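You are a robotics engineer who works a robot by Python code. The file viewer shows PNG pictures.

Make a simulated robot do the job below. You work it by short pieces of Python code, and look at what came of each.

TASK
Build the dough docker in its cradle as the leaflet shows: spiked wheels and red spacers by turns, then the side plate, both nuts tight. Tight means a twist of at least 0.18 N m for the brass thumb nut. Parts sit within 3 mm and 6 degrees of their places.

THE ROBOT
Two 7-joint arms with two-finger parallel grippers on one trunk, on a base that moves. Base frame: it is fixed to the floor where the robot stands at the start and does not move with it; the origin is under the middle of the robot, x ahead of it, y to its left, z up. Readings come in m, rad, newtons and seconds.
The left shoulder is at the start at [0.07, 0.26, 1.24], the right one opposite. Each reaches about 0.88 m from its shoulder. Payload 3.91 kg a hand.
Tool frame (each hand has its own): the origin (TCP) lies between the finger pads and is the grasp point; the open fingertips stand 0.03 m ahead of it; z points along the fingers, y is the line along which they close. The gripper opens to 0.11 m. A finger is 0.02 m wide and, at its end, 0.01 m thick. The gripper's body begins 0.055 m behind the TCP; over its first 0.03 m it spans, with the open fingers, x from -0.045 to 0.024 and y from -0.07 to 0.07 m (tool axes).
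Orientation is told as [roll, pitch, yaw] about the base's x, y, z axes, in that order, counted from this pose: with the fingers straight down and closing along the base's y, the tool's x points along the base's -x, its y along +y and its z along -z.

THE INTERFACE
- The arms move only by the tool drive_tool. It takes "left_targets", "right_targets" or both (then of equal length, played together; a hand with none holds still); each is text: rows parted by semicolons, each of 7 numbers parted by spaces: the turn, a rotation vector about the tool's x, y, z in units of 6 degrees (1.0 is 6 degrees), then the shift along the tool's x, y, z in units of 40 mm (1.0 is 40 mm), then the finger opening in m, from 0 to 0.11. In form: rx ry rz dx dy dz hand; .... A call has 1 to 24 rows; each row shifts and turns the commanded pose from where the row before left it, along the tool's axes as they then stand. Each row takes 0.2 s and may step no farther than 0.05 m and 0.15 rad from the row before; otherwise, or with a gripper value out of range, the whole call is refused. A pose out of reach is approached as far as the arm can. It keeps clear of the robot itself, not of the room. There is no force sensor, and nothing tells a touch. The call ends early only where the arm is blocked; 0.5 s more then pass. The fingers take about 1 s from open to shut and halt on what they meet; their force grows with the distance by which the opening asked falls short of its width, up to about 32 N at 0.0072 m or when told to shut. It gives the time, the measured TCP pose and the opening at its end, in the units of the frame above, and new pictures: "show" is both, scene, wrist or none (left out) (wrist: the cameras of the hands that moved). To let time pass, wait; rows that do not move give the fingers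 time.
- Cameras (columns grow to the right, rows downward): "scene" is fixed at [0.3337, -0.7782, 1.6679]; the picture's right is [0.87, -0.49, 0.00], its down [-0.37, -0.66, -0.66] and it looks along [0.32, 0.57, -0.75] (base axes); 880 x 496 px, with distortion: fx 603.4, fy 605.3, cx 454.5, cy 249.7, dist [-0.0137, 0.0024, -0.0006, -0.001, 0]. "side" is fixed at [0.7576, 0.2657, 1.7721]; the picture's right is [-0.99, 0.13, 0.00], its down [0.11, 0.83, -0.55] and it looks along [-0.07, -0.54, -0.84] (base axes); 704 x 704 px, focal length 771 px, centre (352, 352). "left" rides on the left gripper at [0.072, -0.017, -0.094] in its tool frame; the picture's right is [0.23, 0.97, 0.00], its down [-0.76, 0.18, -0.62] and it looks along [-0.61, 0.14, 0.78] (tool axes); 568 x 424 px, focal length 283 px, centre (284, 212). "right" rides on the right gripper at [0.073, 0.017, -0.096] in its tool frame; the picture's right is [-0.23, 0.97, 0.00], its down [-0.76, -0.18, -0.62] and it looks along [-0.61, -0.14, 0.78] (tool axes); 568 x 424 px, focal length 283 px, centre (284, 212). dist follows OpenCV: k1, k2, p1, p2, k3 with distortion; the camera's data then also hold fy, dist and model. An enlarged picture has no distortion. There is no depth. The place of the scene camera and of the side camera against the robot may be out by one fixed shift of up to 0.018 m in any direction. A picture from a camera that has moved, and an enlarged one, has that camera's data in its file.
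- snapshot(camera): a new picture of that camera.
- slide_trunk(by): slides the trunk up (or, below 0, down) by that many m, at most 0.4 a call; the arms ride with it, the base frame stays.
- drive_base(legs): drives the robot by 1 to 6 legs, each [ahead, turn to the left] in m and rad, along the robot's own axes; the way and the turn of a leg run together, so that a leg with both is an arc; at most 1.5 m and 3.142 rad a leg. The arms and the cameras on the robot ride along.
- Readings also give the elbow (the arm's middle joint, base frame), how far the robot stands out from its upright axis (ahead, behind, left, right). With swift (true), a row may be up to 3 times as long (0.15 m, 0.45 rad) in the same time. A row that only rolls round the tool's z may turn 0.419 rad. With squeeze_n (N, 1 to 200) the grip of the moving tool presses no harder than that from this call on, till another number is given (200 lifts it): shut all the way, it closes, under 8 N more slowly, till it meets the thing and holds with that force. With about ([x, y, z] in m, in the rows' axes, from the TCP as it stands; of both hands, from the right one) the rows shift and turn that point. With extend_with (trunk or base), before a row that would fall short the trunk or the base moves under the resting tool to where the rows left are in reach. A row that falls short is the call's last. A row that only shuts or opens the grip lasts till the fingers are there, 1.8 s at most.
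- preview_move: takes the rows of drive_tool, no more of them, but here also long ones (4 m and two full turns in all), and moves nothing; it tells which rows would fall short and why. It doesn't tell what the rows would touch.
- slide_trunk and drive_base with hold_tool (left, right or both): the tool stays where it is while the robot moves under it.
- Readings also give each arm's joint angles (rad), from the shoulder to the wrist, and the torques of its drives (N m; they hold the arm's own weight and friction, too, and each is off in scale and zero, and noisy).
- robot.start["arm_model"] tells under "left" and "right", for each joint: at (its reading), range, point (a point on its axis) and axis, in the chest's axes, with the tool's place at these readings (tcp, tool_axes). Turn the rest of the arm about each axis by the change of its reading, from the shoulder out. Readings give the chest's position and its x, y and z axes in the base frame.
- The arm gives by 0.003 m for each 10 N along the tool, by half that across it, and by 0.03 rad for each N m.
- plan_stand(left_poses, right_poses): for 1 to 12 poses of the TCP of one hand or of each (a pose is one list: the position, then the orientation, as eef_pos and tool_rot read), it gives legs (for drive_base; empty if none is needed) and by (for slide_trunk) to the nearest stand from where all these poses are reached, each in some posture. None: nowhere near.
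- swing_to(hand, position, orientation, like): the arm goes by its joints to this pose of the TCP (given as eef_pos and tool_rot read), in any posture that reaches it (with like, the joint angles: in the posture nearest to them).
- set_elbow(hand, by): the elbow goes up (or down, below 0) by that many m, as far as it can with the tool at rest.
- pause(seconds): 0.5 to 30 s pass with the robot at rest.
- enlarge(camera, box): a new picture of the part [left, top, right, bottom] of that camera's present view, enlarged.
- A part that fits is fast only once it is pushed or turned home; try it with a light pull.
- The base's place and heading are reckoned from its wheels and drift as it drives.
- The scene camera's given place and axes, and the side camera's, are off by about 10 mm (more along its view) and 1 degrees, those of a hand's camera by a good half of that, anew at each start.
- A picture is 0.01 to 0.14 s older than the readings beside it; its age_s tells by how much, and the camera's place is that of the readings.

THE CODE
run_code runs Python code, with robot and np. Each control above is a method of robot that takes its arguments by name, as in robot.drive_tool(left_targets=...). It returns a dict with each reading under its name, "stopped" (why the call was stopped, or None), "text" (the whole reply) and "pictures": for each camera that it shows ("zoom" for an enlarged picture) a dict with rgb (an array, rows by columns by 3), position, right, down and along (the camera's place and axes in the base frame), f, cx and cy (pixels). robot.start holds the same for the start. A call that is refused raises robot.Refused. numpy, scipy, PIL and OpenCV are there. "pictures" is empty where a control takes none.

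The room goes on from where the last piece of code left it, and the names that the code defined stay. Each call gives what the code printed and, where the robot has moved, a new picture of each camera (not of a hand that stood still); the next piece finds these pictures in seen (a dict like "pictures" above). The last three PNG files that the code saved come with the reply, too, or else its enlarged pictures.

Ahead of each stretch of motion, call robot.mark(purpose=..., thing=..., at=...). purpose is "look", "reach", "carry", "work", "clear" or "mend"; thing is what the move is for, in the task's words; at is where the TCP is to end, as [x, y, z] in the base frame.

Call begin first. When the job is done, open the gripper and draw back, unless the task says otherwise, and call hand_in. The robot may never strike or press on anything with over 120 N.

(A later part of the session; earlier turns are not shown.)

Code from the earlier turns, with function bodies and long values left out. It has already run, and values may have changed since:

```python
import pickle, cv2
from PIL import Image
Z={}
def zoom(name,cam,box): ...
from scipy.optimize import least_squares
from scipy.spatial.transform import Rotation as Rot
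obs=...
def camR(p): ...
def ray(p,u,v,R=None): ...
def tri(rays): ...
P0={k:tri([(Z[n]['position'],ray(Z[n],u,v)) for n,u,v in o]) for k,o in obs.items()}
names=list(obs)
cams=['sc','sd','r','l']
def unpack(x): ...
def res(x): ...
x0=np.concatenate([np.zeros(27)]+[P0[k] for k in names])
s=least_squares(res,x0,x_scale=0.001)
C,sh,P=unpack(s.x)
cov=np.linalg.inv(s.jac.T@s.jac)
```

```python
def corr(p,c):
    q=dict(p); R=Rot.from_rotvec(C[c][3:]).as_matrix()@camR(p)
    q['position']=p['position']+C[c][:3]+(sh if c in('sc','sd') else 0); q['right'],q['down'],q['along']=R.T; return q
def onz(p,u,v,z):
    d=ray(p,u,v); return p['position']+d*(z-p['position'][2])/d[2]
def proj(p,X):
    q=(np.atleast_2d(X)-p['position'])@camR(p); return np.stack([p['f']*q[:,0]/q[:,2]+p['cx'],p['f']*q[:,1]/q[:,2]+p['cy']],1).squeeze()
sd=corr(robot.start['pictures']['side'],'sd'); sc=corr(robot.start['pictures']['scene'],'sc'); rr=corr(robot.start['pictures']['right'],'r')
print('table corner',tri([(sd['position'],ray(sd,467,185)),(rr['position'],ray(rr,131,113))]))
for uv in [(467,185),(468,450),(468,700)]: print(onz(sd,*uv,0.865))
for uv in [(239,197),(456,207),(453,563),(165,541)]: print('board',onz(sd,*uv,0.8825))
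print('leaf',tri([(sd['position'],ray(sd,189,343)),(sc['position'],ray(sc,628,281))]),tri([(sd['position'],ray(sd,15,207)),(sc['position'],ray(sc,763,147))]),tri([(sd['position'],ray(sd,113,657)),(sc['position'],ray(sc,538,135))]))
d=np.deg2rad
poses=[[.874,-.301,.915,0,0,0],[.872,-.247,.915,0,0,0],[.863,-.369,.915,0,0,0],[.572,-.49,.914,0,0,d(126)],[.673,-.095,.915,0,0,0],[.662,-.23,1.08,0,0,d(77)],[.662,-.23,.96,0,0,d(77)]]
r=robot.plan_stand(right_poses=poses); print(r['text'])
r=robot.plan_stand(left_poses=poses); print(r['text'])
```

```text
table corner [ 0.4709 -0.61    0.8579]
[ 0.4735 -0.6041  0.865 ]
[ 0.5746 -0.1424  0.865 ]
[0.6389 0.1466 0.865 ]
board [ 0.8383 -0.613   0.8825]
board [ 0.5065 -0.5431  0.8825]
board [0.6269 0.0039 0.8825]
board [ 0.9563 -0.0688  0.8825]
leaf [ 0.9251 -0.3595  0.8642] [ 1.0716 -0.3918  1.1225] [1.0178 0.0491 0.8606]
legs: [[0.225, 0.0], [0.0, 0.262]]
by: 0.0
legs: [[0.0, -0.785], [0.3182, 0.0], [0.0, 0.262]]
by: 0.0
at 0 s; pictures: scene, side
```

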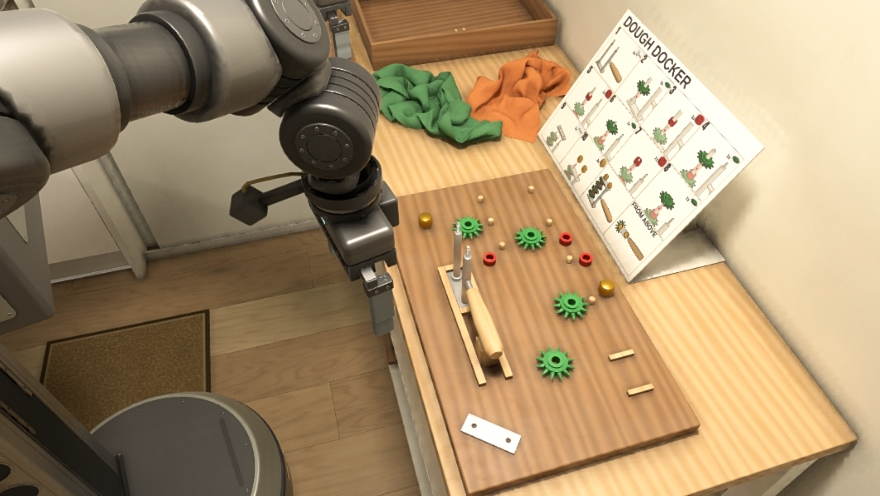

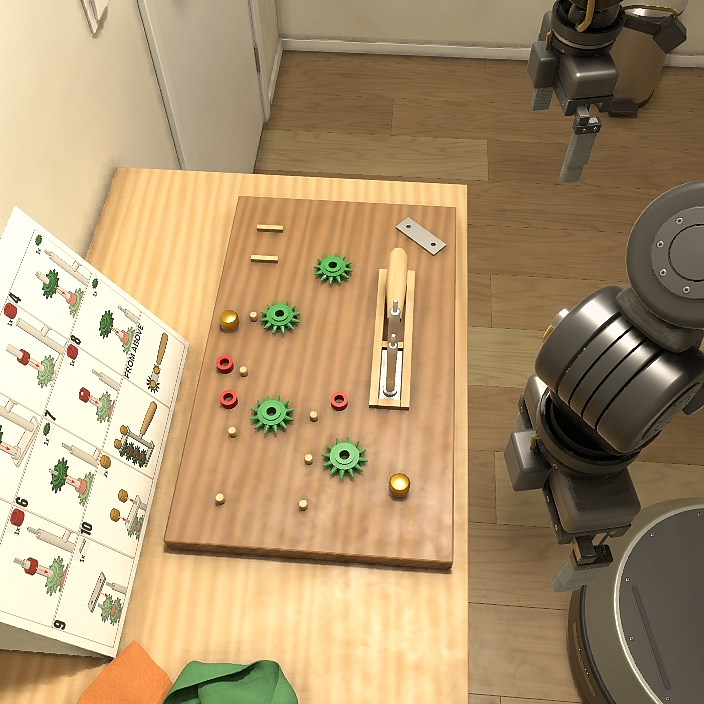

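```python
AM=robot.start['arm_model']
def fk(hand,q,allpts=False):
    m=AM[hand]; R=np.eye(3); t=np.zeros(3); pts=[]
    for i in range(7):
        a=np.array(m['axis'][i]);a=a/np.linalg.norm(a); p=np.array(m['point'][i])
        pts.append(R@p+t)
        Ri=Rot.from_rotvec(a*(q[i]-m['at'][i])).as_matrix()
        t=t+R@(p-Ri@p); R=R@Ri
    out=(R@np.array(m['tcp'])+t, R@np.array(m['tool_axes']).T)
    return out+(np.array(pts),) if allpts else out
R0=np.diag([-1.,1,-1])
def toolR(rpy): return Rot.from_euler('xyz',rpy).as_matrix()@R0
def ik(hand,pos,Rt,q0,base=(0,0,0),cz=1.24):
    m=AM[hand]; lo,hi=np.array(m['range']).T
    Rb=Rot.from_euler('z',base[2]).as_matrix(); pc=Rb.T@(np.array(pos)-[base[0],base[1],cz]); Rc=Rb.T@Rt
    def f(q):
        p,R=fk(hand,q); return np.concatenate([(p-pc)*100,Rot.from_matrix(R@Rc.T).as_rotvec()*30,(q-q0)*0.02])
    s=least_squares(f,np.clip(q0,lo+.021,hi-.021),bounds=(lo+.02,hi-.02))
    p,R,pts=fk(hand,s.x,True)
    return s.x,np.linalg.norm(p-pc),Rb@pts[3]+[base[0],base[1],cz]
q0=np.array(robot.start['right_joint angles'])
for base,cz in [((.225,0,0),1.24),((.225,0,0),1.14),((.2,0,0),1.14),((.25,0,0),1.14),((.225,0.03,.262),1.24),((.225,0.02,.15),1.19)]:
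    print(base,cz)
    for p in poses:
        q,e,el=ik('right',p[:3],toolR(p[3:]),q0,base,cz); print('  ',p[:3],np.round(q,2),round(e,4),el)
for z in (0.25,0.3,0.35): print(z,onz(sd,570,620,z),onz(sd,704,498,z),onz(sc,291,480,z),onz(sc,160,392,z))
```

```text
(0.225, 0, 0) 1.24
   [0.874, -0.301, 0.915] [-1.13  2.55  0.62  1.62 -0.7   0.27  2.59] 0.0844 [ 0.5982 -0.4573  1.3549]
   [0.872, -0.247, 0.915] [-1.13  2.55  0.7   1.7  -0.71  0.22  2.66] 0.1025 [ 0.5985 -0.4559  1.3566]
   [0.863, -0.369, 0.915] [-1.13  2.55  0.51  1.54 -0.66  0.34  2.51] 0.0603 [ 0.5975 -0.4598  1.3525]
   [0.572, -0.49, 0.914] [-0.77  2.08  0.08  2.15 -0.75 -0.06  0.15] 0.0 [ 0.4476 -0.5887  1.353 ]
   [0.673, -0.095, 0.915] [-1.13  2.55  0.83  2.2  -0.72  0.02  2.98] 0.1186 [ 0.5988 -0.4535  1.3598]
   [0.662, -0.23, 1.08] [-1.01  2.55  1.17  2.19 -1.24  0.33  1.78] 0.0 [ 0.5807 -0.4487  1.4039]
   [0.662, -0.23, 0.96] [-1.13  2.55  0.87  2.2  -0.96  0.04  1.72] 0.0211 [ 0.5988 -0.4528  1.3609]
(0.225, 0, 0) 1.14
   [0.874, -0.301, 0.915] [-1.13  2.55  0.89  1.51 -1.03  0.35  2.49] 0.0494 [ 0.5988 -0.4524  1.2614]
   [0.872, -0.247, 0.915] [-1.13  2.55  0.95  1.61 -1.01  0.3   2.6 ] 0.0669 [ 0.5988 -0.4515  1.2631]
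   [0.863, -0.369, 0.915] [-1.13  2.55  0.79  1.39 -1.05  0.43  2.35] 0.0261 [ 0.5987 -0.454   1.259 ]
   [0.572, -0.49, 0.914] [-0.39  2.08  0.06  2.23 -1.    0.16  0.19] 0.0 [ 0.3933 -0.59    1.2999]
   [0.673, -0.095, 0.915] [-1.13  2.55  1.12  2.12 -1.    0.22  2.98] 0.0888 [ 0.5982 -0.4493  1.2677]
   [0.662, -0.23, 1.08] [-0.85  2.55  1.29  2.1  -1.39  0.58  1.69] 0.0 [ 0.5477 -0.4477  1.3522]
   [0.662, -0.23, 0.96] [-1.07  2.55  1.16  2.2  -1.24  0.27  1.79] 0.0 [ 0.5887 -0.4488  1.289 ]
(0.2, 0, 0) 1.14
   [0.874, -0.301, 0.915] [-1.13  2.55  0.88  1.47 -1.    0.36  2.47] 0.0625 [ 0.5738 -0.4526  1.2611]
   [0.872, -0.247, 0.915] [-1.13  2.55  0.94  1.57 -0.99  0.31  2.57] 0.0793 [ 0.5738 -0.4517  1.2627]
   [0.863, -0.369, 0.915] [-1.13  2.55  0.79  1.35 -1.01  0.43  2.34] 0.0398 [ 0.5737 -0.4542  1.2587]
   [0.572, -0.49, 0.914] [-0.47  2.16  0.08  2.15 -0.91  0.19  0.19] 0.0 [ 0.3939 -0.5735  1.3146]
   [0.673, -0.095, 0.915] [-1.13  2.55  1.12  2.09 -1.    0.22  2.98] 0.09 [ 0.5732 -0.4492  1.2678]
   [0.662, -0.23, 1.08] [-0.9   2.55  1.31  2.   -1.45  0.55  1.6 ] 0.0044 [ 0.533  -0.4475  1.3395]
   [0.662, -0.23, 0.96] [-1.13  2.55  1.24  2.09 -1.32  0.27  1.69] 0.0007 [ 0.5725 -0.4481  1.2712]
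(0.25, 0, 0) 1.14
   [0.874, -0.301, 0.915] [-1.13  2.55  0.9   1.56 -1.06  0.34  2.52] 0.0369 [ 0.6238 -0.4522  1.2617]
   [0.872, -0.247, 0.915] [-1.13  2.55  0.96  1.66 -1.04  0.29  2.63] 0.0553 [ 0.6237 -0.4513  1.2634]
   [0.863, -0.369, 0.915] [-1.13  2.55  0.8   1.42 -1.08  0.42  2.37] 0.0128 [ 0.6238 -0.4539  1.2592]
   [0.572, -0.49, 0.914] [-0.27  2.01  0.01  2.3  -1.08  0.13  0.19] 0.0 [ 0.3929 -0.603   1.2855]
   [0.673, -0.095, 0.915] [-1.13  2.55  1.11  2.16 -0.99  0.22  2.98] 0.0894 [ 0.6232 -0.4493  1.2675]
   [0.662, -0.23, 1.08] [-0.73  2.55  1.16  2.2  -1.24  0.61  1.79] 0.0 [ 0.5478 -0.4488  1.3779]
   [0.662, -0.23, 0.96] [-1.01  2.55  1.11  2.3  -1.18  0.26  1.87] 0.0 [ 0.6057 -0.4493  1.3031]
(0.225, 0.03, 0.262) 1.24
   [0.874, -0.301, 0.915] [-1.13  2.47  0.3   1.5  -0.6   0.4   2.64] 0.0 [ 0.6944 -0.3512  1.3413]
   [0.872, -0.247, 0.915] [-1.13  2.55  0.33  1.56 -0.58  0.36  2.76] 0.0038 [ 0.7034 -0.3221  1.3492]
   [0.863, -0.369, 0.915] [-1.12  2.31  0.34  1.45 -0.71  0.39  2.44] 0.0 [ 0.6701 -0.4032  1.3283]
   [0.572, -0.49, 0.914] [-0.29  2.13 -0.93  2.16 -0.26 -0.04 -0.02] 0.0 [ 0.5128 -0.5077  1.4071]
   [0.673, -0.095, 0.915] [-1.13  2.52  0.52  2.18 -0.6  -0.05  2.98] 0.0483 [ 0.7012 -0.3274  1.3503]
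   [0.662, -0.23, 1.08] [-0.51  2.3   0.5   2.44 -1.    0.29  1.81] 0.0 [ 0.5777 -0.4263  1.4565]
   [0.662, -0.23, 0.96] [-0.91  2.31  0.46  2.4  -0.86 -0.09  1.77] 0.0 [ 0.6482 -0.4064  1.38  ]
(0.225, 0.02, 0.15) 1.19
   [0.874, -0.301, 0.915] [-1.13  2.55  0.55  1.44 -0.83  0.44  2.55] 0.0064 [ 0.6621 -0.3781  1.3033]
   [0.872, -0.247, 0.915] [-1.13  2.55  0.66  1.55 -0.87  0.36  2.65] 0.021 [ 0.6624 -0.3757  1.3057]
   [0.863, -0.369, 0.915] [-1.09  2.49  0.4   1.4  -0.75  0.5   2.46] 0.0 [ 0.6497 -0.4006  1.3065]
   [0.572, -0.49, 0.914] [-0.18  2.13 -0.6   2.22 -0.63  0.04  0.06] 0.0 [ 0.4406 -0.5442  1.3682]
   [0.673, -0.095, 0.915] [-1.13  2.55  0.85  2.11 -0.87  0.14  2.98] 0.0591 [ 0.6623 -0.3721  1.3104]
   [0.662, -0.23, 1.08] [-0.5   2.49  0.61  2.32 -0.92  0.47  1.79] 0.0 [ 0.5354 -0.4141  1.4509]
   [0.662, -0.23, 0.96] [-0.84  2.49  0.56  2.34 -0.84  0.09  1.81] 0.0 [ 0.6111 -0.4032  1.3788]
0.25 [ 0.3235 -0.0478  0.25  ] [-0.0225 -0.2481  0.25  ] [ 0.2861 -0.1354  0.25  ] [0.0643 0.2416 0.25  ]
0.3 [ 0.3384 -0.0373  0.3   ] [ 0.0039 -0.231   0.3   ] [ 0.2882 -0.158   0.3   ] [0.0742 0.2057 0.3   ]
0.35 [ 0.3534 -0.0268  0.35  ] [ 0.0303 -0.2139  0.35  ] [ 0.2903 -0.1806  0.35  ] [0.0842 0.1698 0.35  ]
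at 0 s; pictures: none, as the robot has not moved
```

```python
poses={'S2':[.874,-.301,.915,0,0,0],'S3':[.872,-.247,.915,0,0,d(10)],'N2':[.863,-.369,.915,0,0,d(10)],'PL':[.572,-.49,.914,0,0,d(126)],'N1':[.673,-.095,.915,0,0,d(78)],'W4':[.734,-.142,.915,0,0,d(30)],'W3':[.818,-.216,.915,0,0,d(20)],'Ahi':[.662,-.23,1.08,0,0,d(77)],'Alo':[.662,-.23,.96,0,0,d(77)]}
lo,hi=np.array(AM['right']['range']).T
def ikm(hand,pos,Rt,q0,base,cz):
    Rb=Rot.from_euler('z',base[2]).as_matrix(); pc=Rb.T@(np.array(pos)-[base[0],base[1],cz]); Rc=Rb.T@Rt
    def f(q):
        p,R=fk(hand,q); m=np.minimum(q-lo,hi-q)
        return np.concatenate([(p-pc)*300,Rot.from_matrix(R@Rc.T).as_rotvec()*60,(q-q0)*0.01,np.maximum(0,0.3-m)[:6]*0.5])
    s=least_squares(f,np.clip(q0,lo+.021,hi-.021),bounds=(lo+.02,hi-.02))
    p,R,pts=fk(hand,s.x,True)
    return s.x,np.linalg.norm(p-pc),Rb@pts[3]+[base[0],base[1],cz]
for L,th,cz in [(.25,.35,1.24),(.25,.5,1.24),(.25,.6,1.24),(.25,.5,1.16),(.25,.4,1.16)]:
    base=(L*np.sin(th)/th,L*(1-np.cos(th))/th,th)
    print(np.round(base,3),cz)
    for k,p in poses.items():
        q,e,el=ikm('right',p[:3],toolR(p[3:]),q0,base,cz); print('  ',k,np.round(q,2),round(e,4),el,round(np.minimum(q-lo,hi-q)[:6].min(),2))
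```

```text
[0.245 0.043 0.35 ] 1.24
   S2 [-1.    2.31  0.16  1.65 -0.58  0.31  2.62] 0.0 [ 0.7139 -0.357   1.3542] 0.15
   S3 [-1.05  2.36  0.29  1.7  -0.65  0.26  2.55] 0.0 [ 0.7264 -0.3353  1.3512] 0.1
   N2 [-0.92  2.25 -0.04  1.61 -0.49  0.36  2.34] 0.0 [ 0.6959 -0.3826  1.359 ] 0.23
   PL [-0.25  2.15 -1.29  2.16  0.   -0.04 -0.12] 0.0 [ 0.5632 -0.4719  1.4146] 0.35
   N1 [-1.13  2.55  0.56  2.4  -0.74 -0.23  2.07] 0.0087 [ 0.7524 -0.2597  1.3536] 0.02
   W4 [-1.09  2.44  0.5   2.23 -0.76 -0.12  2.67] 0.0 [ 0.7401 -0.3018  1.3528] 0.06
   W3 [-1.02  2.35  0.32  1.93 -0.68  0.1   2.51] 0.0 [ 0.7216 -0.3397  1.3586] 0.14
   Ahi [-0.25  2.55 -0.14  2.49 -0.53  0.27  1.69] 0.0095 [ 0.5746 -0.343   1.5333] 0.02
   Alo [-0.74  2.55 -0.19  2.49 -0.29 -0.21  1.65] 0.0019 [ 0.6913 -0.3018  1.4488] 0.02
[0.24  0.061 0.5  ] 1.24
   S2 [-0.76  1.95  0.1   1.67 -0.85  0.21  2.42] 0.0 [ 0.7004 -0.3818  1.3238] 0.39
   S3 [-0.85  2.07  0.15  1.76 -0.77  0.19  2.43] 0.0 [ 0.7238 -0.3466  1.3392] 0.3
   N2 [-0.55  1.91 -0.19  1.6  -0.8   0.27  2.1 ] 0.0 [ 0.6753 -0.406   1.327 ] 0.6
   PL [-0.32  2.09 -1.66  2.07  0.39  0.04 -0.16] 0.0 [ 0.6321 -0.4121  1.3946] 0.45
   N1 [-1.02  2.55  0.16  2.49 -0.47 -0.38  2.03] 0.0014 [ 0.7759 -0.1794  1.3793] 0.02
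   W4 [-0.9   2.28  0.15  2.32 -0.64 -0.19  2.6 ] 0.0 [ 0.7506 -0.2802  1.3704] 0.19
   W3 [-0.81  2.03  0.19  1.99 -0.84  0.03  2.39] 0.0 [ 0.7149 -0.3595  1.3369] 0.34
   Ahi [-0.05  2.55 -0.59  2.49 -0.46  0.29  1.49] 0.0157 [ 0.5693 -0.3132  1.5421] 0.02
   Alo [-0.66  2.5  -0.66  2.49 -0.   -0.2   1.41] 0.008 [ 0.7149 -0.2521  1.4555] 0.02
[0.235 0.073 0.6  ] 1.24
   S2 [-0.39  1.92 -0.37  1.69 -0.76  0.23  2.39] 0.0 [ 0.702  -0.359   1.3375] 0.65
   S3 [-0.54  1.89 -0.11  1.77 -0.87  0.15  2.33] 0.0 [ 0.7141 -0.3507  1.3249] 0.6
   N2 [-0.32  1.97 -0.69  1.61 -0.53  0.34  2.15] 0.0 [ 0.6929 -0.3605  1.3558] 0.59
   PL [-0.61  1.96 -1.79  1.96  0.81  0.05 -0.09] 0.0 [ 0.694  -0.3662  1.3396] 0.54
   N1 [-0.96  2.55 -0.2   2.49 -0.17 -0.38  1.84] 0.0093 [ 0.7862 -0.1286  1.393 ] 0.02
   W4 [-0.75  2.27 -0.21  2.36 -0.43 -0.23  2.5 ] 0.0 [ 0.7579 -0.2417  1.3933] 0.15
   W3 [-0.44  1.92 -0.21  2.02 -0.83  0.02  2.32] 0.0 [ 0.7079 -0.3526  1.338 ] 0.5
   Ahi [ 0.12  2.55 -0.87  2.49 -0.47  0.29  1.36] 0.0152 [ 0.5576 -0.3026  1.5404] 0.02
   Alo [-0.49  2.37 -0.92  2.49  0.   -0.2   1.28] 0.0075 [ 0.7107 -0.258   1.4558] 0.02
[0.24  0.061 0.5  ] 1.16
   S2 [-0.46  2.   -0.01  1.73 -1.01  0.3   2.42] 0.0 [ 0.6765 -0.3882  1.2879] 0.46
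   S3 [-0.59  2.07  0.12  1.81 -0.97  0.28  2.4 ] 0.0 [ 0.6958 -0.3627  1.2966] 0.49
   N2 [-0.29  2.03 -0.35  1.66 -0.87  0.38  2.11] 0.0 [ 0.6544 -0.4002  1.3039] 0.53
   PL [-0.49  2.27 -1.76  2.13  0.65  0.18 -0.15] 0.0 [ 0.6609 -0.3571  1.357 ] 0.3
   N1 [-0.7   2.55  0.12  2.49 -0.52 -0.01  2.02] 0.0164 [ 0.7257 -0.208   1.3805] 0.02
   W4 [-0.6   2.27  0.14  2.41 -0.78  0.01  2.65] 0.0 [ 0.7071 -0.3064  1.3473] 0.11
   W3 [-0.51  2.04  0.13  2.06 -1.01  0.17  2.41] 0.0 [ 0.6848 -0.3742  1.2981] 0.45
   Ahi [ 0.27  2.55 -0.38  2.49 -0.78  0.57  1.55] 0.0064 [ 0.4837 -0.3546  1.4633] 0.02
   Alo [-0.25  2.55 -0.66  2.49 -0.27  0.14  1.46] 0.0159 [ 0.6222 -0.2859  1.4469] 0.02
[0.243 0.049 0.4  ] 1.16
   S2 [-0.72  2.15  0.21  1.71 -0.93  0.34  2.5 ] 0.0 [ 0.681  -0.3884  1.2989] 0.42
   S3 [-0.79  2.23  0.29  1.78 -0.89  0.32  2.48] 0.0 [ 0.6988 -0.3585  1.3081] 0.33
   N2 [-0.58  2.07  0.03  1.64 -0.93  0.37  2.15] 0.0 [ 0.6543 -0.419   1.2957] 0.49
   PL [ 0.95  2.27 -1.44  2.2  -1.05  0.11 -0.25] 0.0 [ 0.3658 -0.5162  1.2924] 0.29
   N1 [-0.85  2.55  0.49  2.49 -0.74 -0.03  2.15] 0.0058 [ 0.7251 -0.2468  1.353 ] 0.02
   W4 [-0.85  2.27  0.57  2.35 -0.98  0.05  2.71] 0.0 [ 0.7108 -0.3384  1.3091] 0.17
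   W3 [-0.73  2.22  0.31  2.02 -0.9   0.21  2.48] 0.0 [ 0.6897 -0.366   1.3154] 0.35
   Ahi [ 0.1   2.55 -0.15  2.49 -0.72  0.55  1.66] 0.0027 [ 0.4925 -0.3623  1.4723] 0.02
   Alo [-0.35  2.55 -0.34  2.49 -0.38  0.13  1.6 ] 0.0128 [ 0.6183 -0.3142  1.4384] 0.02
at 0 s; pictures: none, as the robot has not moved
```

```python
poses['Bhi']=[.651,-.279,1.07,0,0,d(77)]
out=[]
for L in (.15,.175,.2,.22):
  for th in (.4,.55,.7,.85):
    for cz in (1.24,1.16):
      base=(L*np.sin(th)/th,L*(1-np.cos(th))/th,th); ms=[]
      for k in ('S2','S3','N2','PL','N1','Ahi','Alo'):
        p=poses[k]
        q,e,el=ikm('right',p[:3],toolR(p[3:]),q0,base,cz); ms.append(np.minimum(q-lo,hi-q)[:6].min() if e<0.001 else -e)
      out.append((min(ms),L,th,cz,np.round(ms,2)))
for o in sorted(out,key=lambda o:-o[0])[:14]: print(o)
```

```text
(np.float64(0.18453899170300758), 0.15, 0.55, 1.16, array([0.36, 0.32, 0.45, 0.29, 0.21, 0.25, 0.18]))
(np.float64(0.16807337960335555), 0.15, 0.85, 1.24, array([0.66, 0.64, 0.67, 0.3 , 0.17, 0.19, 0.23]))
(np.float64(0.16350597832118519), 0.15, 0.7, 1.24, array([0.46, 0.38, 0.63, 0.57, 0.21, 0.16, 0.2 ]))
(np.float64(0.15084387854642145), 0.175, 0.4, 1.16, array([0.22, 0.18, 0.3 , 0.3 , 0.15, 0.23, 0.17]))
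(np.float64(0.1272568630797477), 0.15, 0.7, 1.16, array([0.51, 0.51, 0.58, 0.3 , 0.13, 0.23, 0.16]))
(np.float64(0.12651560902327108), 0.15, 0.55, 1.24, array([0.15, 0.13, 0.2 , 0.44, 0.15, 0.19, 0.23]))
(np.float64(0.11704411368975731), 0.15, 0.4, 1.16, array([0.15, 0.12, 0.21, 0.3 , 0.14, 0.3 , 0.26]))
(np.float64(0.11145261593156386), 0.175, 0.55, 1.24, array([0.23, 0.2 , 0.31, 0.45, 0.16, 0.11, 0.16]))
(np.float64(0.1093185042084448), 0.175, 0.55, 1.16, array([0.47, 0.41, 0.53, 0.28, 0.12, 0.17, 0.11]))
(np.float64(0.10623211648000641), 0.175, 0.85, 1.24, array([0.62, 0.6 , 0.64, 0.3 , 0.11, 0.13, 0.18]))
(np.float64(0.09715075550862196), 0.175, 0.7, 1.24, array([0.65, 0.54, 0.67, 0.51, 0.14, 0.1 , 0.15]))
(np.float64(0.08466745464573844), 0.15, 0.85, 1.16, array([0.54, 0.52, 0.55, 0.3 , 0.08, 0.11, 0.18]))
(np.float64(0.08304227921996343), 0.2, 0.4, 1.16, array([0.29, 0.24, 0.37, 0.3 , 0.15, 0.15, 0.08]))
(np.float64(0.04795133606621382), 0.175, 0.7, 1.16, array([0.57, 0.54, 0.54, 0.3 , 0.05, 0.16, 0.1 ]))
at 0 s; pictures: none, as the robot has not moved
```

```python
ST=[robot.start]   # stops
for k in Z: Z[k]['stop']=0; Z[k]['cam']=k.split('_')[0]
CN={'sc':'scene','sd':'side','r':'right','l':'left'}
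def zoom(name,box,save=True):
    c=name.split('_')[0]
    p=robot.enlarge(camera=CN[c],box=[int(round(b)) for b in box])['pictures']['zoom']; p['stop']=len(ST)-1; p['cam']=c; Z[name]=p
    if save: Image.fromarray(p['rgb']).save(name+'.png')
    return p
zoom('r_tipL',[120,160,246,254],False); zoom('r_tipR',[370,110,496,204],False)
def log(r):
    ST.append(r)
    print('stop',len(ST)-1,'t',r['time_s'],'stopped',r['stopped'],'pos',r['right_eef_pos'],'rot',np.round(np.rad2deg(r['right_tool_rot']),2),'w',r['right_grip_width'],'\n q',r['right_joint angles'],'tq',r['right_joint torques'],'chest',r['chest position'])
    return r
robot.mark(purpose='reach',thing='spiked wheel',at=[0.73,0.02,1.18])
r=log(robot.drive_base(legs=[[0.15,0.65]])); print(r['text'])
```

```text
stop 1 t 2.6 stopped None pos [0.7305, 0.0219, 1.1808] rot [ 0.06 -0.06 37.3 ] w 0.1099 
 q [-0.45, 2.485, 0.501, 1.986, -1.049, 0.649, 2.609] tq [10.61, 12.43, 4.92, -3.8, 0.01, 0.04, -0.07] chest [0.1412, 0.0476, 1.24]
time_s: 2.6
left_eef_pos: [0.5742, 0.4487, 1.1925]
left_tool_rot: [0.0, 0.0, 0.653]
left_grip_width: 0.1101
left_joint angles: [2.159, -0.068, -2.025, 1.065, -1.463, 0.744, 2.606]
left_joint torques: [25.52, 3.02, 4.55, -5.73, 0.29, 0.15, 0.07]
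left_elbow: [0.3241, 0.4486, 1.4385]
right_eef_pos: [0.7305, 0.0219, 1.1808]
right_tool_rot: [0.001, -0.001, 0.651]
right_grip_width: 0.1099
right_joint angles: [-0.45, 2.485, 0.501, 1.986, -1.049, 0.649, 2.609]
right_joint torques: [10.61, 12.43, 4.92, -3.8, 0.01, 0.04, -0.07]
right_elbow: [0.6142, -0.1969, 1.5072]
trunk travel left (down, up): [-0.75, 0.19]
robot x, y, heading: [0.1391, 0.0458, 0.652]
stands out: [0.642, 0.284, 0.323, 0.561]
chest position: [0.1412, 0.0476, 1.24]
chest axes: [[0.7946, 0.6071, -0.0008], [-0.6071, 0.7946, -0.0004], [0.0004, 0.0009, 1.0]]
at 3 s; pictures: scene, right, left, side, 029_zoom.png, 030_zoom.png
```

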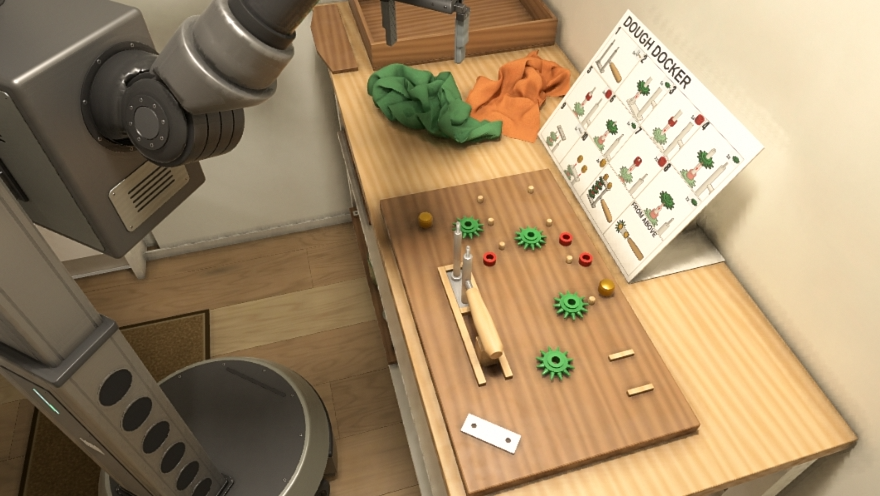

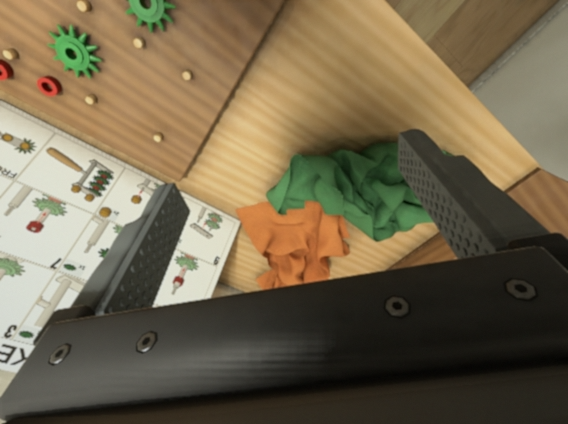

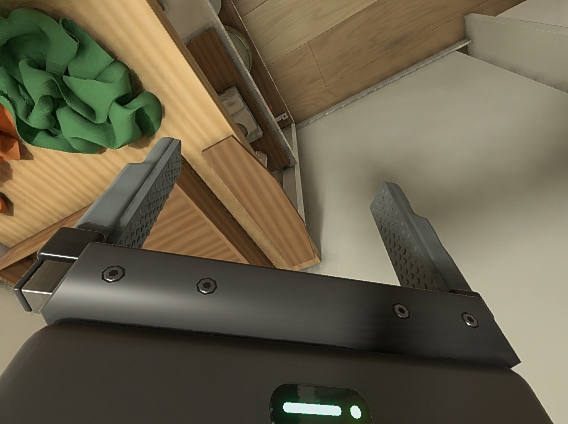

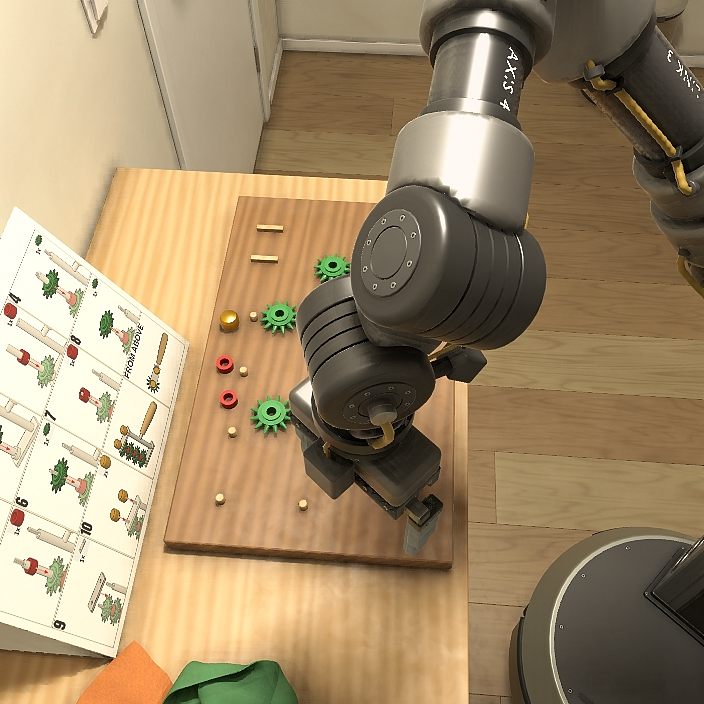

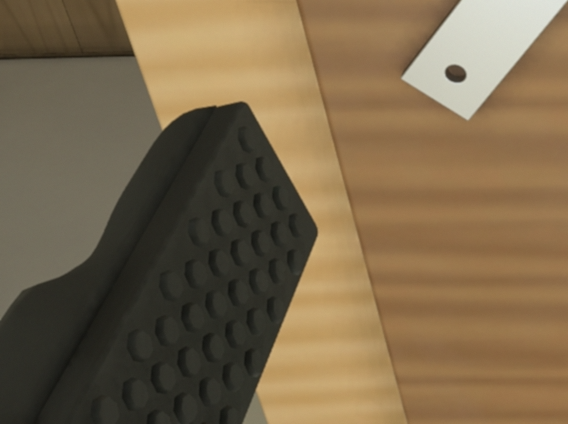

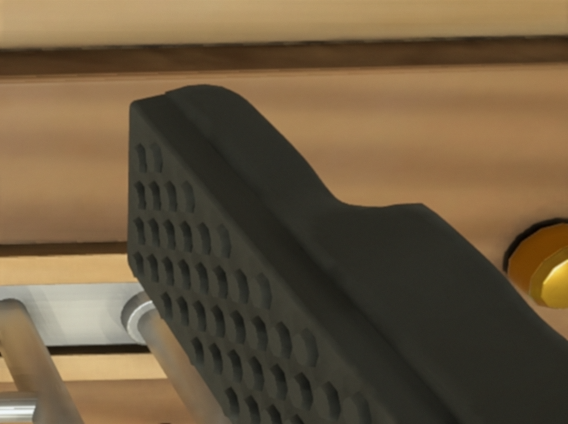

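```python
zoom('sc_1g',[360,0,507,83]); zoom('sd_1g',[345,455,462,572]); zoom('r_1a',[0,0,200,150])
```

```text
at 3 s; pictures: sc_1g.png, sd_1g.png, r_1a.png
```

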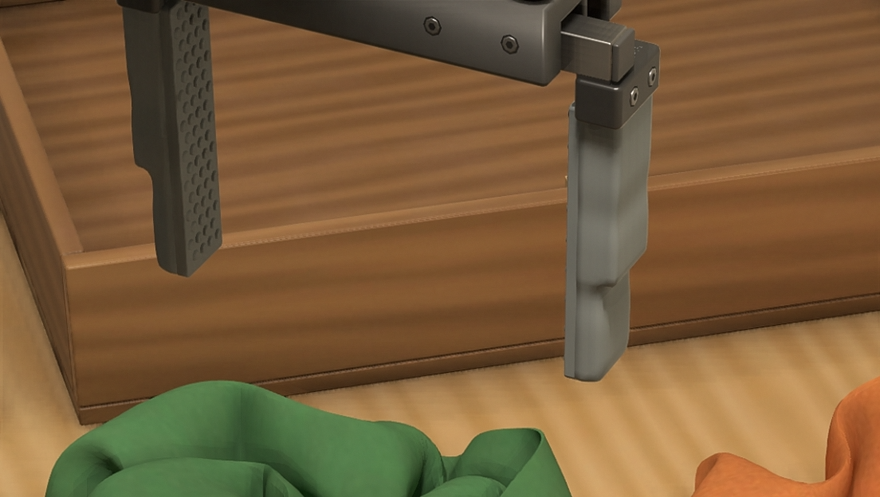

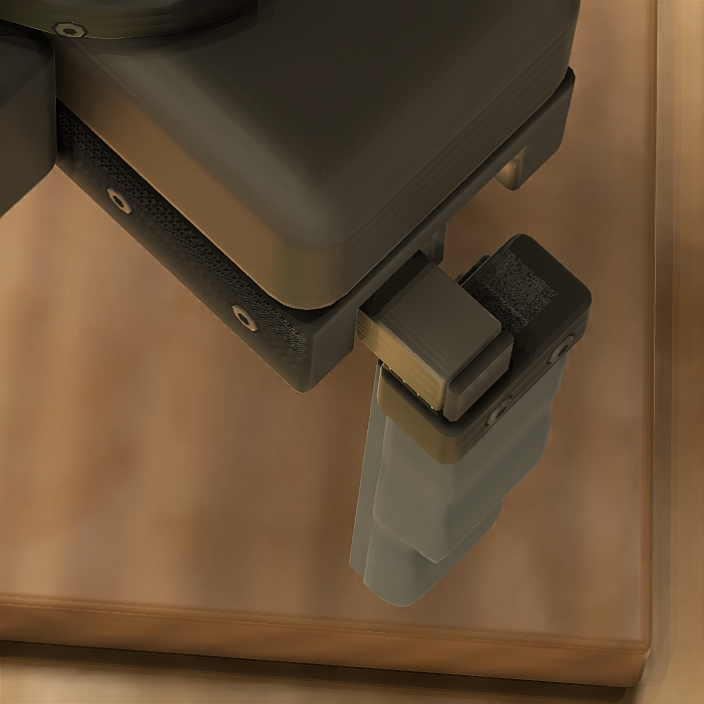

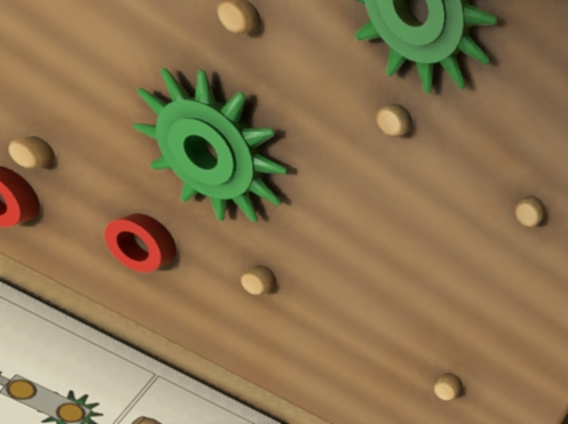

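```python
for c,n in (('r','right'),('l','left')):
    p=dict(robot.start['pictures'][n]); p['stop']=0; p['cam']=c; Z[c+'_0']=p
OB=[]  # (pic, feature, u, v, sigma)
for k,o in obs.items():
    for n,u,v in o: OB.append((n,k,u,v,1.0 if k[0] not in 'Np' else 2.5))
def add(n,lst,s=1.0):
    for k,u,v in lst: OB.append((n,k,u,v,s))
# tool features: (kind, hand, sx, sy)
add('sd_rtip',[(('fs','right',-1,1),417.5,333),(('fs','right',1,1),482,328),(('b2','right',-1,1),291,168),(('b1','right',-1,1),256,89.5)])
add('sd_rtip',[(('tip','right',-1,-1),107,214),(('tip','right',1,-1),202,207)],3)
add('sc_rtip',[(('fs','right',1,-1),429,191),(('fs','right',-1,-1),496,164)])
add('sd_lg',[(('fs','left',-1,1),360,563),(('fs','left',1,1),412,556),(('b2','left',-1,1),255.5,427),(('b1','left',-1,1),227.5,332),(('b2','left',-1,-1),140,32)])
add('r_tipL',[(('tip','right',1,-1),245,103),(('tip','right',-1,-1),317,232)],3)
add('r_tipR',[(('tip','right',1,1),131,102),(('tip','right',-1,1),129,268)],3)
add('r_0',[(('b2','right',1,-1),60,354),(('b1','right',1,-1),147,342),(('b1','right',1,1),397,306),(('b2','right',1,1),520,289)],1)
add('l_0',[(('b2','left',1,-1),113,273),(('b1','left',1,-1),207,286),(('b1','left',1,1),402,311),(('b2','left',1,1),470,320)],1)
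add('l_0',[(('tip','left',1,-1),181,140),(('tip','left',1,1),386,183),(('tip','left',-1,1),370,207)],1.5)
add('sc_1g',[(('fs','right',1,-1),634,96),(('fs','right',-1,-1),653,77),(('b2','right',1,-1),510,44.5),(('b1','right',1,-1),432.5,26)])
add('sc_1g',[(('tip','right',1,1),187,276),(('tip','right',-1,1),221,246)],3)
add('sd_1g',[(('fs','right',-1,1),497,415),(('fs','right',1,1),562,347),(('b2','right',-1,1),245,318),(('b1','right',-1,1),119,200)],1.5)
add('r_1a',[('W3',200.5,152),('S3',132,246)]); add('r_1a',[('p2',24,152),('p3',234,16),('p4',390,120),('p5',254,281)],2)
GROUPS=[['W1','W2','W3','W4'],['S1','S2','S3'],['A','B'],['H1','H2','c1','c2','c3','c4'],['p1','p2','p3','p4','p5'],['N1','N2']]
G0=np.array([.006,.015,-.05, .022,.024,.046,-.062, .009,0,.03]); GS=np.array([.01]*7+[.002,.0006,.0004])
def toolpt(f,g,w):
    k,h,sx,sy=f
    if k=='fs': return np.array([sx*g[0],sy*(w/2+g[1]),g[2]])
    if k=='b1': return np.array([sx*g[3],sy*g[4],g[6]])
    if k=='b2': return np.array([sx*g[3],sy*g[5],g[6]])
    if k=='tip': return np.array([sx*g[7],sy*(w/2+g[8]),g[9]])
def rv(v): return cv2.Rodrigues(np.asarray(v,float))[0]
def tcp(r,h='right'): return np.array(r[h+'_eef_pos']),toolR(r[h+'_tool_rot'])
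# nominal hand camera mounts: mean over what is known
MOUNT={}
for c,h in (('r','right'),('l','left')):
    t,R=tcp(robot.start,h); p=robot.start['pictures'][h]; MOUNT[c]=(R.T@(p['position']-t),R.T@camR(p)); print(MOUNT[c])
    t,R=tcp(ST[1],h); p=seen[h]; print((R.T@(p['position']-t),R.T@camR(p)))
FIX={c:(robot.start['pictures'][CN[c]]['position'],camR(robot.start['pictures'][CN[c]])) for c in('sc','sd')}
print(seen['scene']['position'],seen['side']['position'])
SOL={}
def hpose(S,i,h):
    t,R=tcp(ST[i],h); e=S.get(('e',i,h),np.zeros(6)); t=t+e[:3]; R=rv(e[3:])@R
    if i==0:
        o=S['odo']; Ro=rv([0,0,o[2]]); t=Ro@t+[o[0],o[1],0]; R=Ro@R
    return t,R
def cpose(S,c,i):
    e=S[c]
    if c in FIX: return FIX[c][0]+e[:3]+S['sh'],rv(e[3:])@FIX[c][1]
    t,R=hpose(S,i,CN[c]); return t+R@(MOUNT[c][0]+e[:3]),R@rv(e[3:])@MOUNT[c][1]
def cal(p,S=None):
    if isinstance(p,str): p=Z[p]
    q=dict(p); t,R=cpose(S or SOL,p['cam'],p['stop']); q['position']=t; q['right'],q['down'],q['along']=R.T; return q
ESIG=np.array([.0005]*3+[.002]*3)
def BA(show=True,worst=6):
    global SOL,P
    keys={}
    for c in cams: keys[c]=np.zeros(6)
    keys['sh']=np.zeros(3); keys['odo']=np.zeros(3); keys['g']=G0.copy()
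    for n,k,u,v,s in OB:
        p=Z[n]
        if p['cam'] in 'rl': keys[('e',p['stop'],CN[p['cam']])]=np.zeros(6)
        if isinstance(k,tuple): keys[('e',p['stop'],k[1])]=np.zeros(6)
        else: keys[k]=P[k]
    for k in keys:
        if k in SOL: keys[k]=SOL[k]
    idx={};n0=0
    for k,v in keys.items(): idx[k]=slice(n0,n0+len(v)); n0+=len(v)
    def f(x):
        S={k:x[s] for k,s in idx.items()}; r=[]; cc={}; hh={}
        for n,k,u,v,s in OB:
            p=Z[n]; ck=(p['cam'],p['stop'] if p['cam'] in 'rl' else 0)
            if ck not in cc: cc[ck]=cpose(S,*ck)
            t,R=cc[ck]
            if isinstance(k,tuple):
                hk=(p['stop'],k[1])
                if hk not in hh: hh[hk]=hpose(S,*hk)
                X=hh[hk][0]+hh[hk][1]@toolpt(k,S['g'],ST[p['stop']][k[1]+'_grip_width'])
            else: X=S[k]
            q=(X-t)@R; r+=[(p['f']*q[0]/q[2]+p['cx']-u)/s,(p['f']*q[1]/q[2]+p['cy']-v)/s]
        for c in cams:
            s=1 if c in FIX else .55
            r+=list(S[c][:3]/(0.008*s))+list(S[c][3:]/(0.012*s))
        r+=list(S['sh']/0.009)+list(S['odo']/[.005,.005,.01])+list((S['g']-G0)/GS)
        for k in idx:
            if isinstance(k,tuple): r+=list(S[k]/ESIG)
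        for g in GROUPS:
            z=np.array([S[k][2] for k in g]); r+=list((z-z.mean())/0.0002)
        return np.array(r)
    s=least_squares(f,np.concatenate(list(keys.values())),x_scale=0.001,loss='soft_l1',f_scale=2,max_nfev=25)
    SOL={k:s.x[i].copy() for k,i in idx.items()}; sg=np.sqrt(np.diag(np.linalg.inv(s.jac.T@s.jac)))
    for k in idx:
        if k in P: P[k]=SOL[k]
    print('cost',round(s.cost,1),'n',len(s.fun),'par',n0)
    if show:
        for k in idx:
            if show is True or k in show: print(k,SOL[k],np.round(sg[idx[k]]*1000,1))
    rr=np.hypot(*s.fun[:2*len(OB)].reshape(-1,2).T)
    for i in np.argsort(-rr)[:worst]: print('  worst',OB[i],np.round(s.fun[2*i:2*i+2],1))
BA()
```

```text
(array([ 0.0724,  0.0152, -0.0963]), array([[-0.2282, -0.7618, -0.6062],
       [ 0.9736, -0.179 , -0.1416],
       [-0.0007, -0.6225,  0.7826]]))
(array([ 0.073 ,  0.0175, -0.0971]), array([[-0.2249, -0.7636, -0.6053],
       [ 0.9744, -0.1754, -0.1407],
       [ 0.0013, -0.6215,  0.7834]]))
(array([ 0.0719, -0.0177, -0.0923]), array([[ 0.2277, -0.7598, -0.6089],
       [ 0.9737,  0.1775,  0.1426],
       [-0.0003, -0.6254,  0.7803]]))
(array([ 0.071 , -0.0181, -0.0926]), array([[ 0.2275, -0.7616, -0.6068],
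       [ 0.9738,  0.1787,  0.1409],
       [ 0.0012, -0.623 ,  0.7822]]))
[ 0.3337 -0.7783  1.6679] [0.7576 0.2656 1.7721]
cost 44.2 n 314 par 124
sc [ 0.0063  0.0046  0.0005 -0.0011 -0.0175  0.0195] [5.5 5.2 5.2 1.7 1.5 2.9]
sd [ 0.0015  0.0005 -0.0059  0.0004 -0.0087  0.0022] [5.4 5.1 5.2 1.2 1.7 2.8]
r [-0.0001  0.0003  0.0029 -0.0109  0.003   0.006 ] [0.3 0.2 0.6 1.2 1.7 1.7]
l [ 0.0093 -0.0029 -0.0124 -0.0106 -0.0011 -0.0016] [0.4 0.2 0.7 1.9 2.7 2.3]
sh [ 0.0097  0.0063 -0.0062] [5.4 5.1 5.2]
odo [0.0017 0.0007 0.0071] [1.6 2.1 2.8]
g [ 0.0056  0.0164 -0.0481  0.0232  0.0252  0.0458 -0.0636  0.0096  0.0008  0.0301] [0.1 0.2 0.6 0.2 0.1 0.2 0.6 0.2 0.2 0.4]
W1 [ 0.7113 -0.4352  0.9   ] [1.9 1.1 1. ]
('e', 0, 'right') [ 0.0002  0.0001  0.0001  0.0017 -0.0002 -0.0007] [0.5 0.5 0.4 1.4 1.5 1.5]
W2 [ 0.7938 -0.3598  0.9   ] [1.8 1.1 1. ]
W3 [ 0.8164 -0.2083  0.9   ] [1.6 0.9 1. ]
('e', 0, 'left') [-0.0002 -0.0001 -0.0001  0.0008 -0.0005 -0.0006] [0.5 0.5 0.5 1.8 1.9 1.6]
W4 [ 0.7321 -0.1357  0.9   ] [1.6 0.7 1. ]
S1 [ 0.7288 -0.2165  0.8959] [1.6 0.8 1. ]
S2 [ 0.8731 -0.2927  0.8959] [1.7 1.1 1. ]
S3 [ 0.8703 -0.2387  0.8958] [1.7 1.  1. ]
A [ 0.6614 -0.2238  1.0173] [1.6 0.8 0.8]
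B [ 0.651  -0.2728  1.0173] [1.7 0.8 0.8]
H1 [ 0.5586 -0.463   0.8883] [2.  1.2 1.2]
H2 [ 0.5886 -0.503   0.8883] [2.1 1.2 1.2]
c1 [ 0.5395 -0.4601  0.8881] [2.  1.2 1.2]
c2 [ 0.5613 -0.4439  0.8881] [2.  1.1 1.2]
c3 [ 0.5861 -0.522   0.8883] [2.1 1.3 1.2]
c4 [ 0.6079 -0.5056  0.8881] [2.1 1.3 1.2]
N1 [ 0.6714 -0.0895  0.9054] [1.6 0.8 1.1]
N2 [ 0.8626 -0.3604  0.9054] [1.9 1.3 1.1]
p1 [ 0.8299 -0.3668  0.894 ] [1.9 1.2 1.1]
p2 [ 0.8487 -0.2788  0.8941] [1.7 1.1 1.1]
p3 [ 0.7637 -0.1994  0.8941] [1.6 0.9 1.1]
p4 [ 0.7761 -0.1411  0.8941] [1.6 0.8 1.1]
p5 [ 0.8675 -0.1911  0.8941] [1.7 1.  1.1]
('e', 1, 'right') [ 0.0018 -0.0001 -0.0001 -0.0014  0.001  -0.0014] [1.4 0.5 0.4 1.5 1.6 2. ]
  worst ('sd_1g', ('fs', 'right', -1, 1), 497, 415, 1.5) [ 0.9 -2.5]
  worst ('l_a', 'W3', 206, 344, 1.0) [ 1.4 -0.8]
  worst ('l_0', ('tip', 'left', 1, 1), 386, 183, 1.5) [-1.2 -1. ]
  worst ('l_a', 'S3', 180, 392.5, 1.0) [-0.6  1. ]
  worst ('sd_1g', ('fs', 'right', 1, 1), 562, 347, 1.5) [-0.7  0.9]
  worst ('r_a', 'c2', 237, 86, 1.0) [-1.1  0.1]
at 3 s; pictures: none, as the robot has not moved
```

```python
from scipy import ndimage as ndi
def green(rgb):
    a=rgb.astype(float); return (a[...,1]-a[...,0])/(a.sum(2)+30)
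def red(rgb):
    a=rgb.astype(float); return (a[...,0]-1.75*a[...,1])/(a.sum(2)+30)
def wheel_tips(p,c,z,thr=0.04):
    p=cal(p) if isinstance(p,str) else p; g=ndi.gaussian_filter(green(p['rgb']),1)
    th=np.deg2rad(np.arange(0,360,0.5)); rs=np.arange(0.015,0.036,0.0001)
    X=np.stack([c[0]+np.outer(np.cos(th),rs),c[1]+np.outer(np.sin(th),rs),np.full((len(th),len(rs)),z)],-1)
    uv=proj(p,X.reshape(-1,3)); v=ndi.map_coordinates(g,[uv[:,1],uv[:,0]],order=1,cval=-1).reshape(len(th),-1)
    m=v>thr; R=np.array([rs[np.where(r)[0].max()] if r.any() else 0.015 for r in m])
    ph=np.angle((np.maximum(R-0.023,0)*np.exp(12j*th)).sum())/12
    tips=[]
    for k in range(12):
        a=ph+k*np.pi/6; dd=np.angle(np.exp(1j*(th-a))); s=np.abs(dd)<0.2
        Rm=R[s].max(); w=np.maximum(R[s]-(Rm-0.002),0); am=a+(w*dd[s]).sum()/w.sum()
        tips.append([c[0]+Rm*np.cos(am),c[1]+Rm*np.sin(am)])
    tips=np.array(tips); cen=tips.mean(0); dv=tips-cen
    ph=np.angle(np.exp(12j*np.arctan2(dv[:,1],dv[:,0])).sum())/12
    return cen,np.linalg.norm(dv,axis=1),np.rad2deg(ph)%30
for k,ps in {'W1':['sd_d','sc_d'],'W2':['sd_a','sc_d'],'W3':['sd_e','sc_b','r_1a'],'W4':['sd_b','l_a']}.items():
    for n in ps:
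        cen,Rr,ph=wheel_tips(n,P[k],P[k][2]-0.008); print(k,n,(cen-P[k][:2])*1000,Rr.mean().round(4),Rr.std().round(4),round(ph,1))
def span(n,uv1,uv2,z): 
    p=cal(n); return np.linalg.norm(onz(p,*uv1,z)-onz(p,*uv2,z))
def zbelow(n,X,uv):  # height at which the vertical through X is seen at uv
    p=cal(n); zs=np.arange(0.86,1.06,0.00005); q=proj(p,np.stack([np.full_like(zs,X[0]),np.full_like(zs,X[1]),zs],1)); e=np.linalg.norm(q-uv,axis=1); return zs[e.argmin()].round(4),e.min().round(1)
print('wheel hole',span('sd_b',(230,409),(292,409),.9),'hub',span('sd_b',(204,409),(319,409),.9),'body',span('sd_b',(176,417),(348,417),.897))
print('spacer',span('sd_b',(180,83),(280,83),.896),span('sd_b',(200.5,83),(259.5,83),.896),'bottom',zbelow('sd_b',P['S1'],(230.5,108.5)),zbelow('sc_a',P['S1'],(536,338)))
print('axle',span('sc_a',(323,168),(369,168),1.0),'stud',span('sc_a',(336,125),(360,125),1.012),'postB',span('sc_a',(377,310),(433,310),1.0))
print('shoulder',zbelow('sc_a',P['A'],(346,165)),zbelow('sc_a',P['B'],(405,306)),'collar top',zbelow('sc_a',P['A'],(339,418)),zbelow('sd_frame',P['A'],(314,601)))
print('plate hole',span('sc_c',(186,242.5),(220,242.5),.888),'plate bottom',zbelow('sd_c',P['c2'],(521,330)),zbelow('sc_c',P['c3'],(442.5,417)))
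print('nut',span('sd_b',(520,590),(649,590),.9))
print('plate',[np.linalg.norm(P[h]-(P[a]+P[b])/2) for h,a,b in (('H1','c1','c2'),('H2','c3','c4'))], np.rad2deg(np.arctan2(*(P['B']-P['A'])[1::-1])), np.rad2deg(np.arctan2(*(P['H2']-P['H1'])[1::-1])))
# leaflet top view, rectified
p=Z['sd_leaf2']; src=np.float32([[137,465],[249,69],[511,273],[421,650]]); dst=np.float32([[50,50],[750,50],[750,650],[50,650]])
Image.fromarray(cv2.warpPerspective(p['rgb'],cv2.getPerspectiveTransform(src,dst),(800,700),flags=cv2.INTER_CUBIC)).save('leaf_top.png')
```

```text
W1 sd_d [0.1111 0.0482] 0.0292 0.0001 14.7
W1 sc_d [-0.0632  0.0984] 0.029 0.0001 14.6
W2 sd_a [0.1666 0.12  ] 0.0291 0.0001 4.7
W2 sc_d [-0.0565  0.119 ] 0.0291 0.0002 4.7
W3 sd_e [0.1046 0.0829] 0.0291 0.0001 6.5
W3 sc_b [-0.0495  0.1416] 0.0291 0.0002 6.5
W3 r_1a [ 0.2733 -0.2463] 0.029 0.0002 6.7
W4 sd_b [ 0.0712 -0.0187] 0.0291 0.0001 14.2
W4 l_a [ 0.1176 -0.4649] 0.0289 0.0002 14.4
wheel hole 0.01294162785734325 hub 0.024004582303330173 body 0.03598956467789654
spacer 0.021919466621494747 0.012932485205752143 bottom (np.float64(0.8843), np.float64(0.7)) (np.float64(0.8843), np.float64(1.4))
axle 0.011571195606378254 stud 0.00599288250085716 postB 0.013608982027513731
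shoulder (np.float64(0.9959), np.float64(0.1)) (np.float64(0.997), np.float64(0.3)) collar top (np.float64(0.8946), np.float64(0.4)) (np.float64(0.8946), np.float64(0.7))
plate hole 0.007784207644771069 plate bottom (np.float64(0.8842), np.float64(1.3)) (np.float64(0.8842), np.float64(1.5))
nut 0.026262105050077124
plate [np.float64(0.013717905214134586), np.float64(0.01365640076715139)] -102.01227541199378 -53.09339582945873
at 3 s; pictures: leaf_top.png
```

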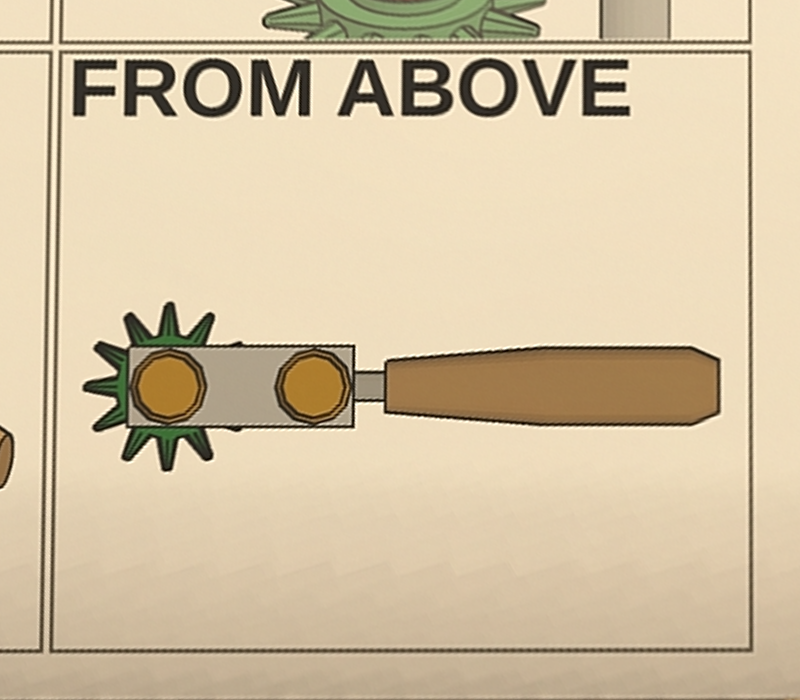

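```python
ESIG=np.array([.0008]*3+[.002]*3)
ZB=0.8842
t_,R_=hpose(SOL,1,'right')
CMD={'t':np.array(ST[1]['right_eef_pos'])+SOL[('e',1,'right')][:3]*0.5,'R':toolR(ST[1]['right_tool_rot']),'w':0.11}
def yawR(deg): return toolR([0,0,np.deg2rad(deg)])
def cyaw(R=None):
    R=CMD['R'] if R is None else R
    return np.rad2deg(np.arctan2(-R[1,0],-R[0,0]))
def rows_from(poses,start=None):
    t,R=(CMD['t'],CMD['R']) if start is None else start; out=[]
    for t2,R2,w in poses:
        a=Rot.from_matrix(R.T@R2).as_rotvec()/np.deg2rad(6); s=R.T@(np.array(t2)-t)/0.04
        out.append(' '.join('%.5f'%v for v in list(a)+list(s))+' %.4f'%w); t,R=np.array(t2),R2
    return '; '.join(out)
def bez(cp,n=400):
    from scipy.special import comb
    cp=np.array(cp,float); m=len(cp)-1; u=np.linspace(0,1,n)[:,None]
    return sum(comb(m,i)*u**i*(1-u)**(m-i)*cp[i] for i in range(m+1))
def rounded(pts,r=0.04):
    pts=[np.array(p,float) for p in pts]; out=[pts[0][None]]
    for i in range(1,len(pts)-1):
        a,b,c=pts[i-1],pts[i],pts[i+1]; ri=r[i-1] if np.ndim(r) else r
        la,lc=np.linalg.norm(a-b),np.linalg.norm(c-b)
        ra=min(ri,la*(1 if i==1 else .5)); rc=min(ri,lc*(1 if i==len(pts)-2 else .5))
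        out.append(bez([b+(a-b)/la*ra,b,b+(c-b)/lc*rc],40))
    out.append(pts[-1][None]); return np.concatenate(out)
def plan(curve,R1=None,w1=None,vmax=0.042,rot=(0,1),wr=(0,0.7),start=None,nmin=2):
    t0,Ra,w0=(CMD['t'],CMD['R'],CMD['w']) if start is None else start
    R1=Ra if R1 is None else R1; w1=w0 if w1 is None else w1
    s=np.r_[0,np.cumsum(np.linalg.norm(np.diff(curve,axis=0),axis=1))]; L=s[-1]
    dv=Rot.from_matrix(Ra.T@R1).as_rotvec()
    for n in range(nmin,60):
        tt=(np.arange(n)+.5)/n; v=np.minimum(1,np.minimum(tt/0.25,(1-tt)/0.3)); u=np.cumsum(v)/v.sum()
        ur=np.clip((u-rot[0])/(rot[1]-rot[0]),0,1)
        if (np.diff(np.r_[0,u])*L).max()<=vmax and (np.diff(np.r_[0,ur])*np.linalg.norm(dv)).max()<=0.145: break
    uw=np.clip((u-wr[0])/(wr[1]-wr[0]),0,1)
    return [(np.array([np.interp(a*L,s,curve[:,j]) for j in range(3)]),Ra@rv(dv*b),w0+(w1-w0)*c) for a,b,c in zip(u,ur,uw)]
def preview(poses):
    print(len(poses),'rows:',robot.preview_move(right_targets=rows_from(poses[:24]))['text'])
def go(poses,**kw):
    for i in range(0,len(poses),24):
        ch=poses[i:i+24]
        r=robot.drive_tool(right_targets=rows_from(ch),show='wrist',**kw)
        CMD['t'],CMD['R'],CMD['w']=np.array(ch[-1][0]),ch[-1][1],ch[-1][2]
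        r['cmd']=(CMD['t'].copy(),CMD['R'].copy(),CMD['w'])
        log(r); t,R=tcp(r); p=r['pictures']['right']
        print(' err mm',np.round((t-CMD['t'])*1000,1),'by cam',np.round((p['position']-CMD['R']@[.0727,.0165,-.0965]-CMD['t'])*1000,1),'deg',np.round(np.rad2deg(Rot.from_matrix(R@CMD['R'].T).as_rotvec()),2))
        if r['stopped']: print(r['text']); raise RuntimeError('stopped')
    return r
tg=np.array([P['W4'][0],P['W4'][1],0.955])
ps=plan(bez([CMD['t'],[tg[0],tg[1]+0.01,1.09],tg]),yawR(29.2),0.072)
preview(ps)
```

```text
10 rows: every row is in reach
at 3 s; pictures: scene, side
```

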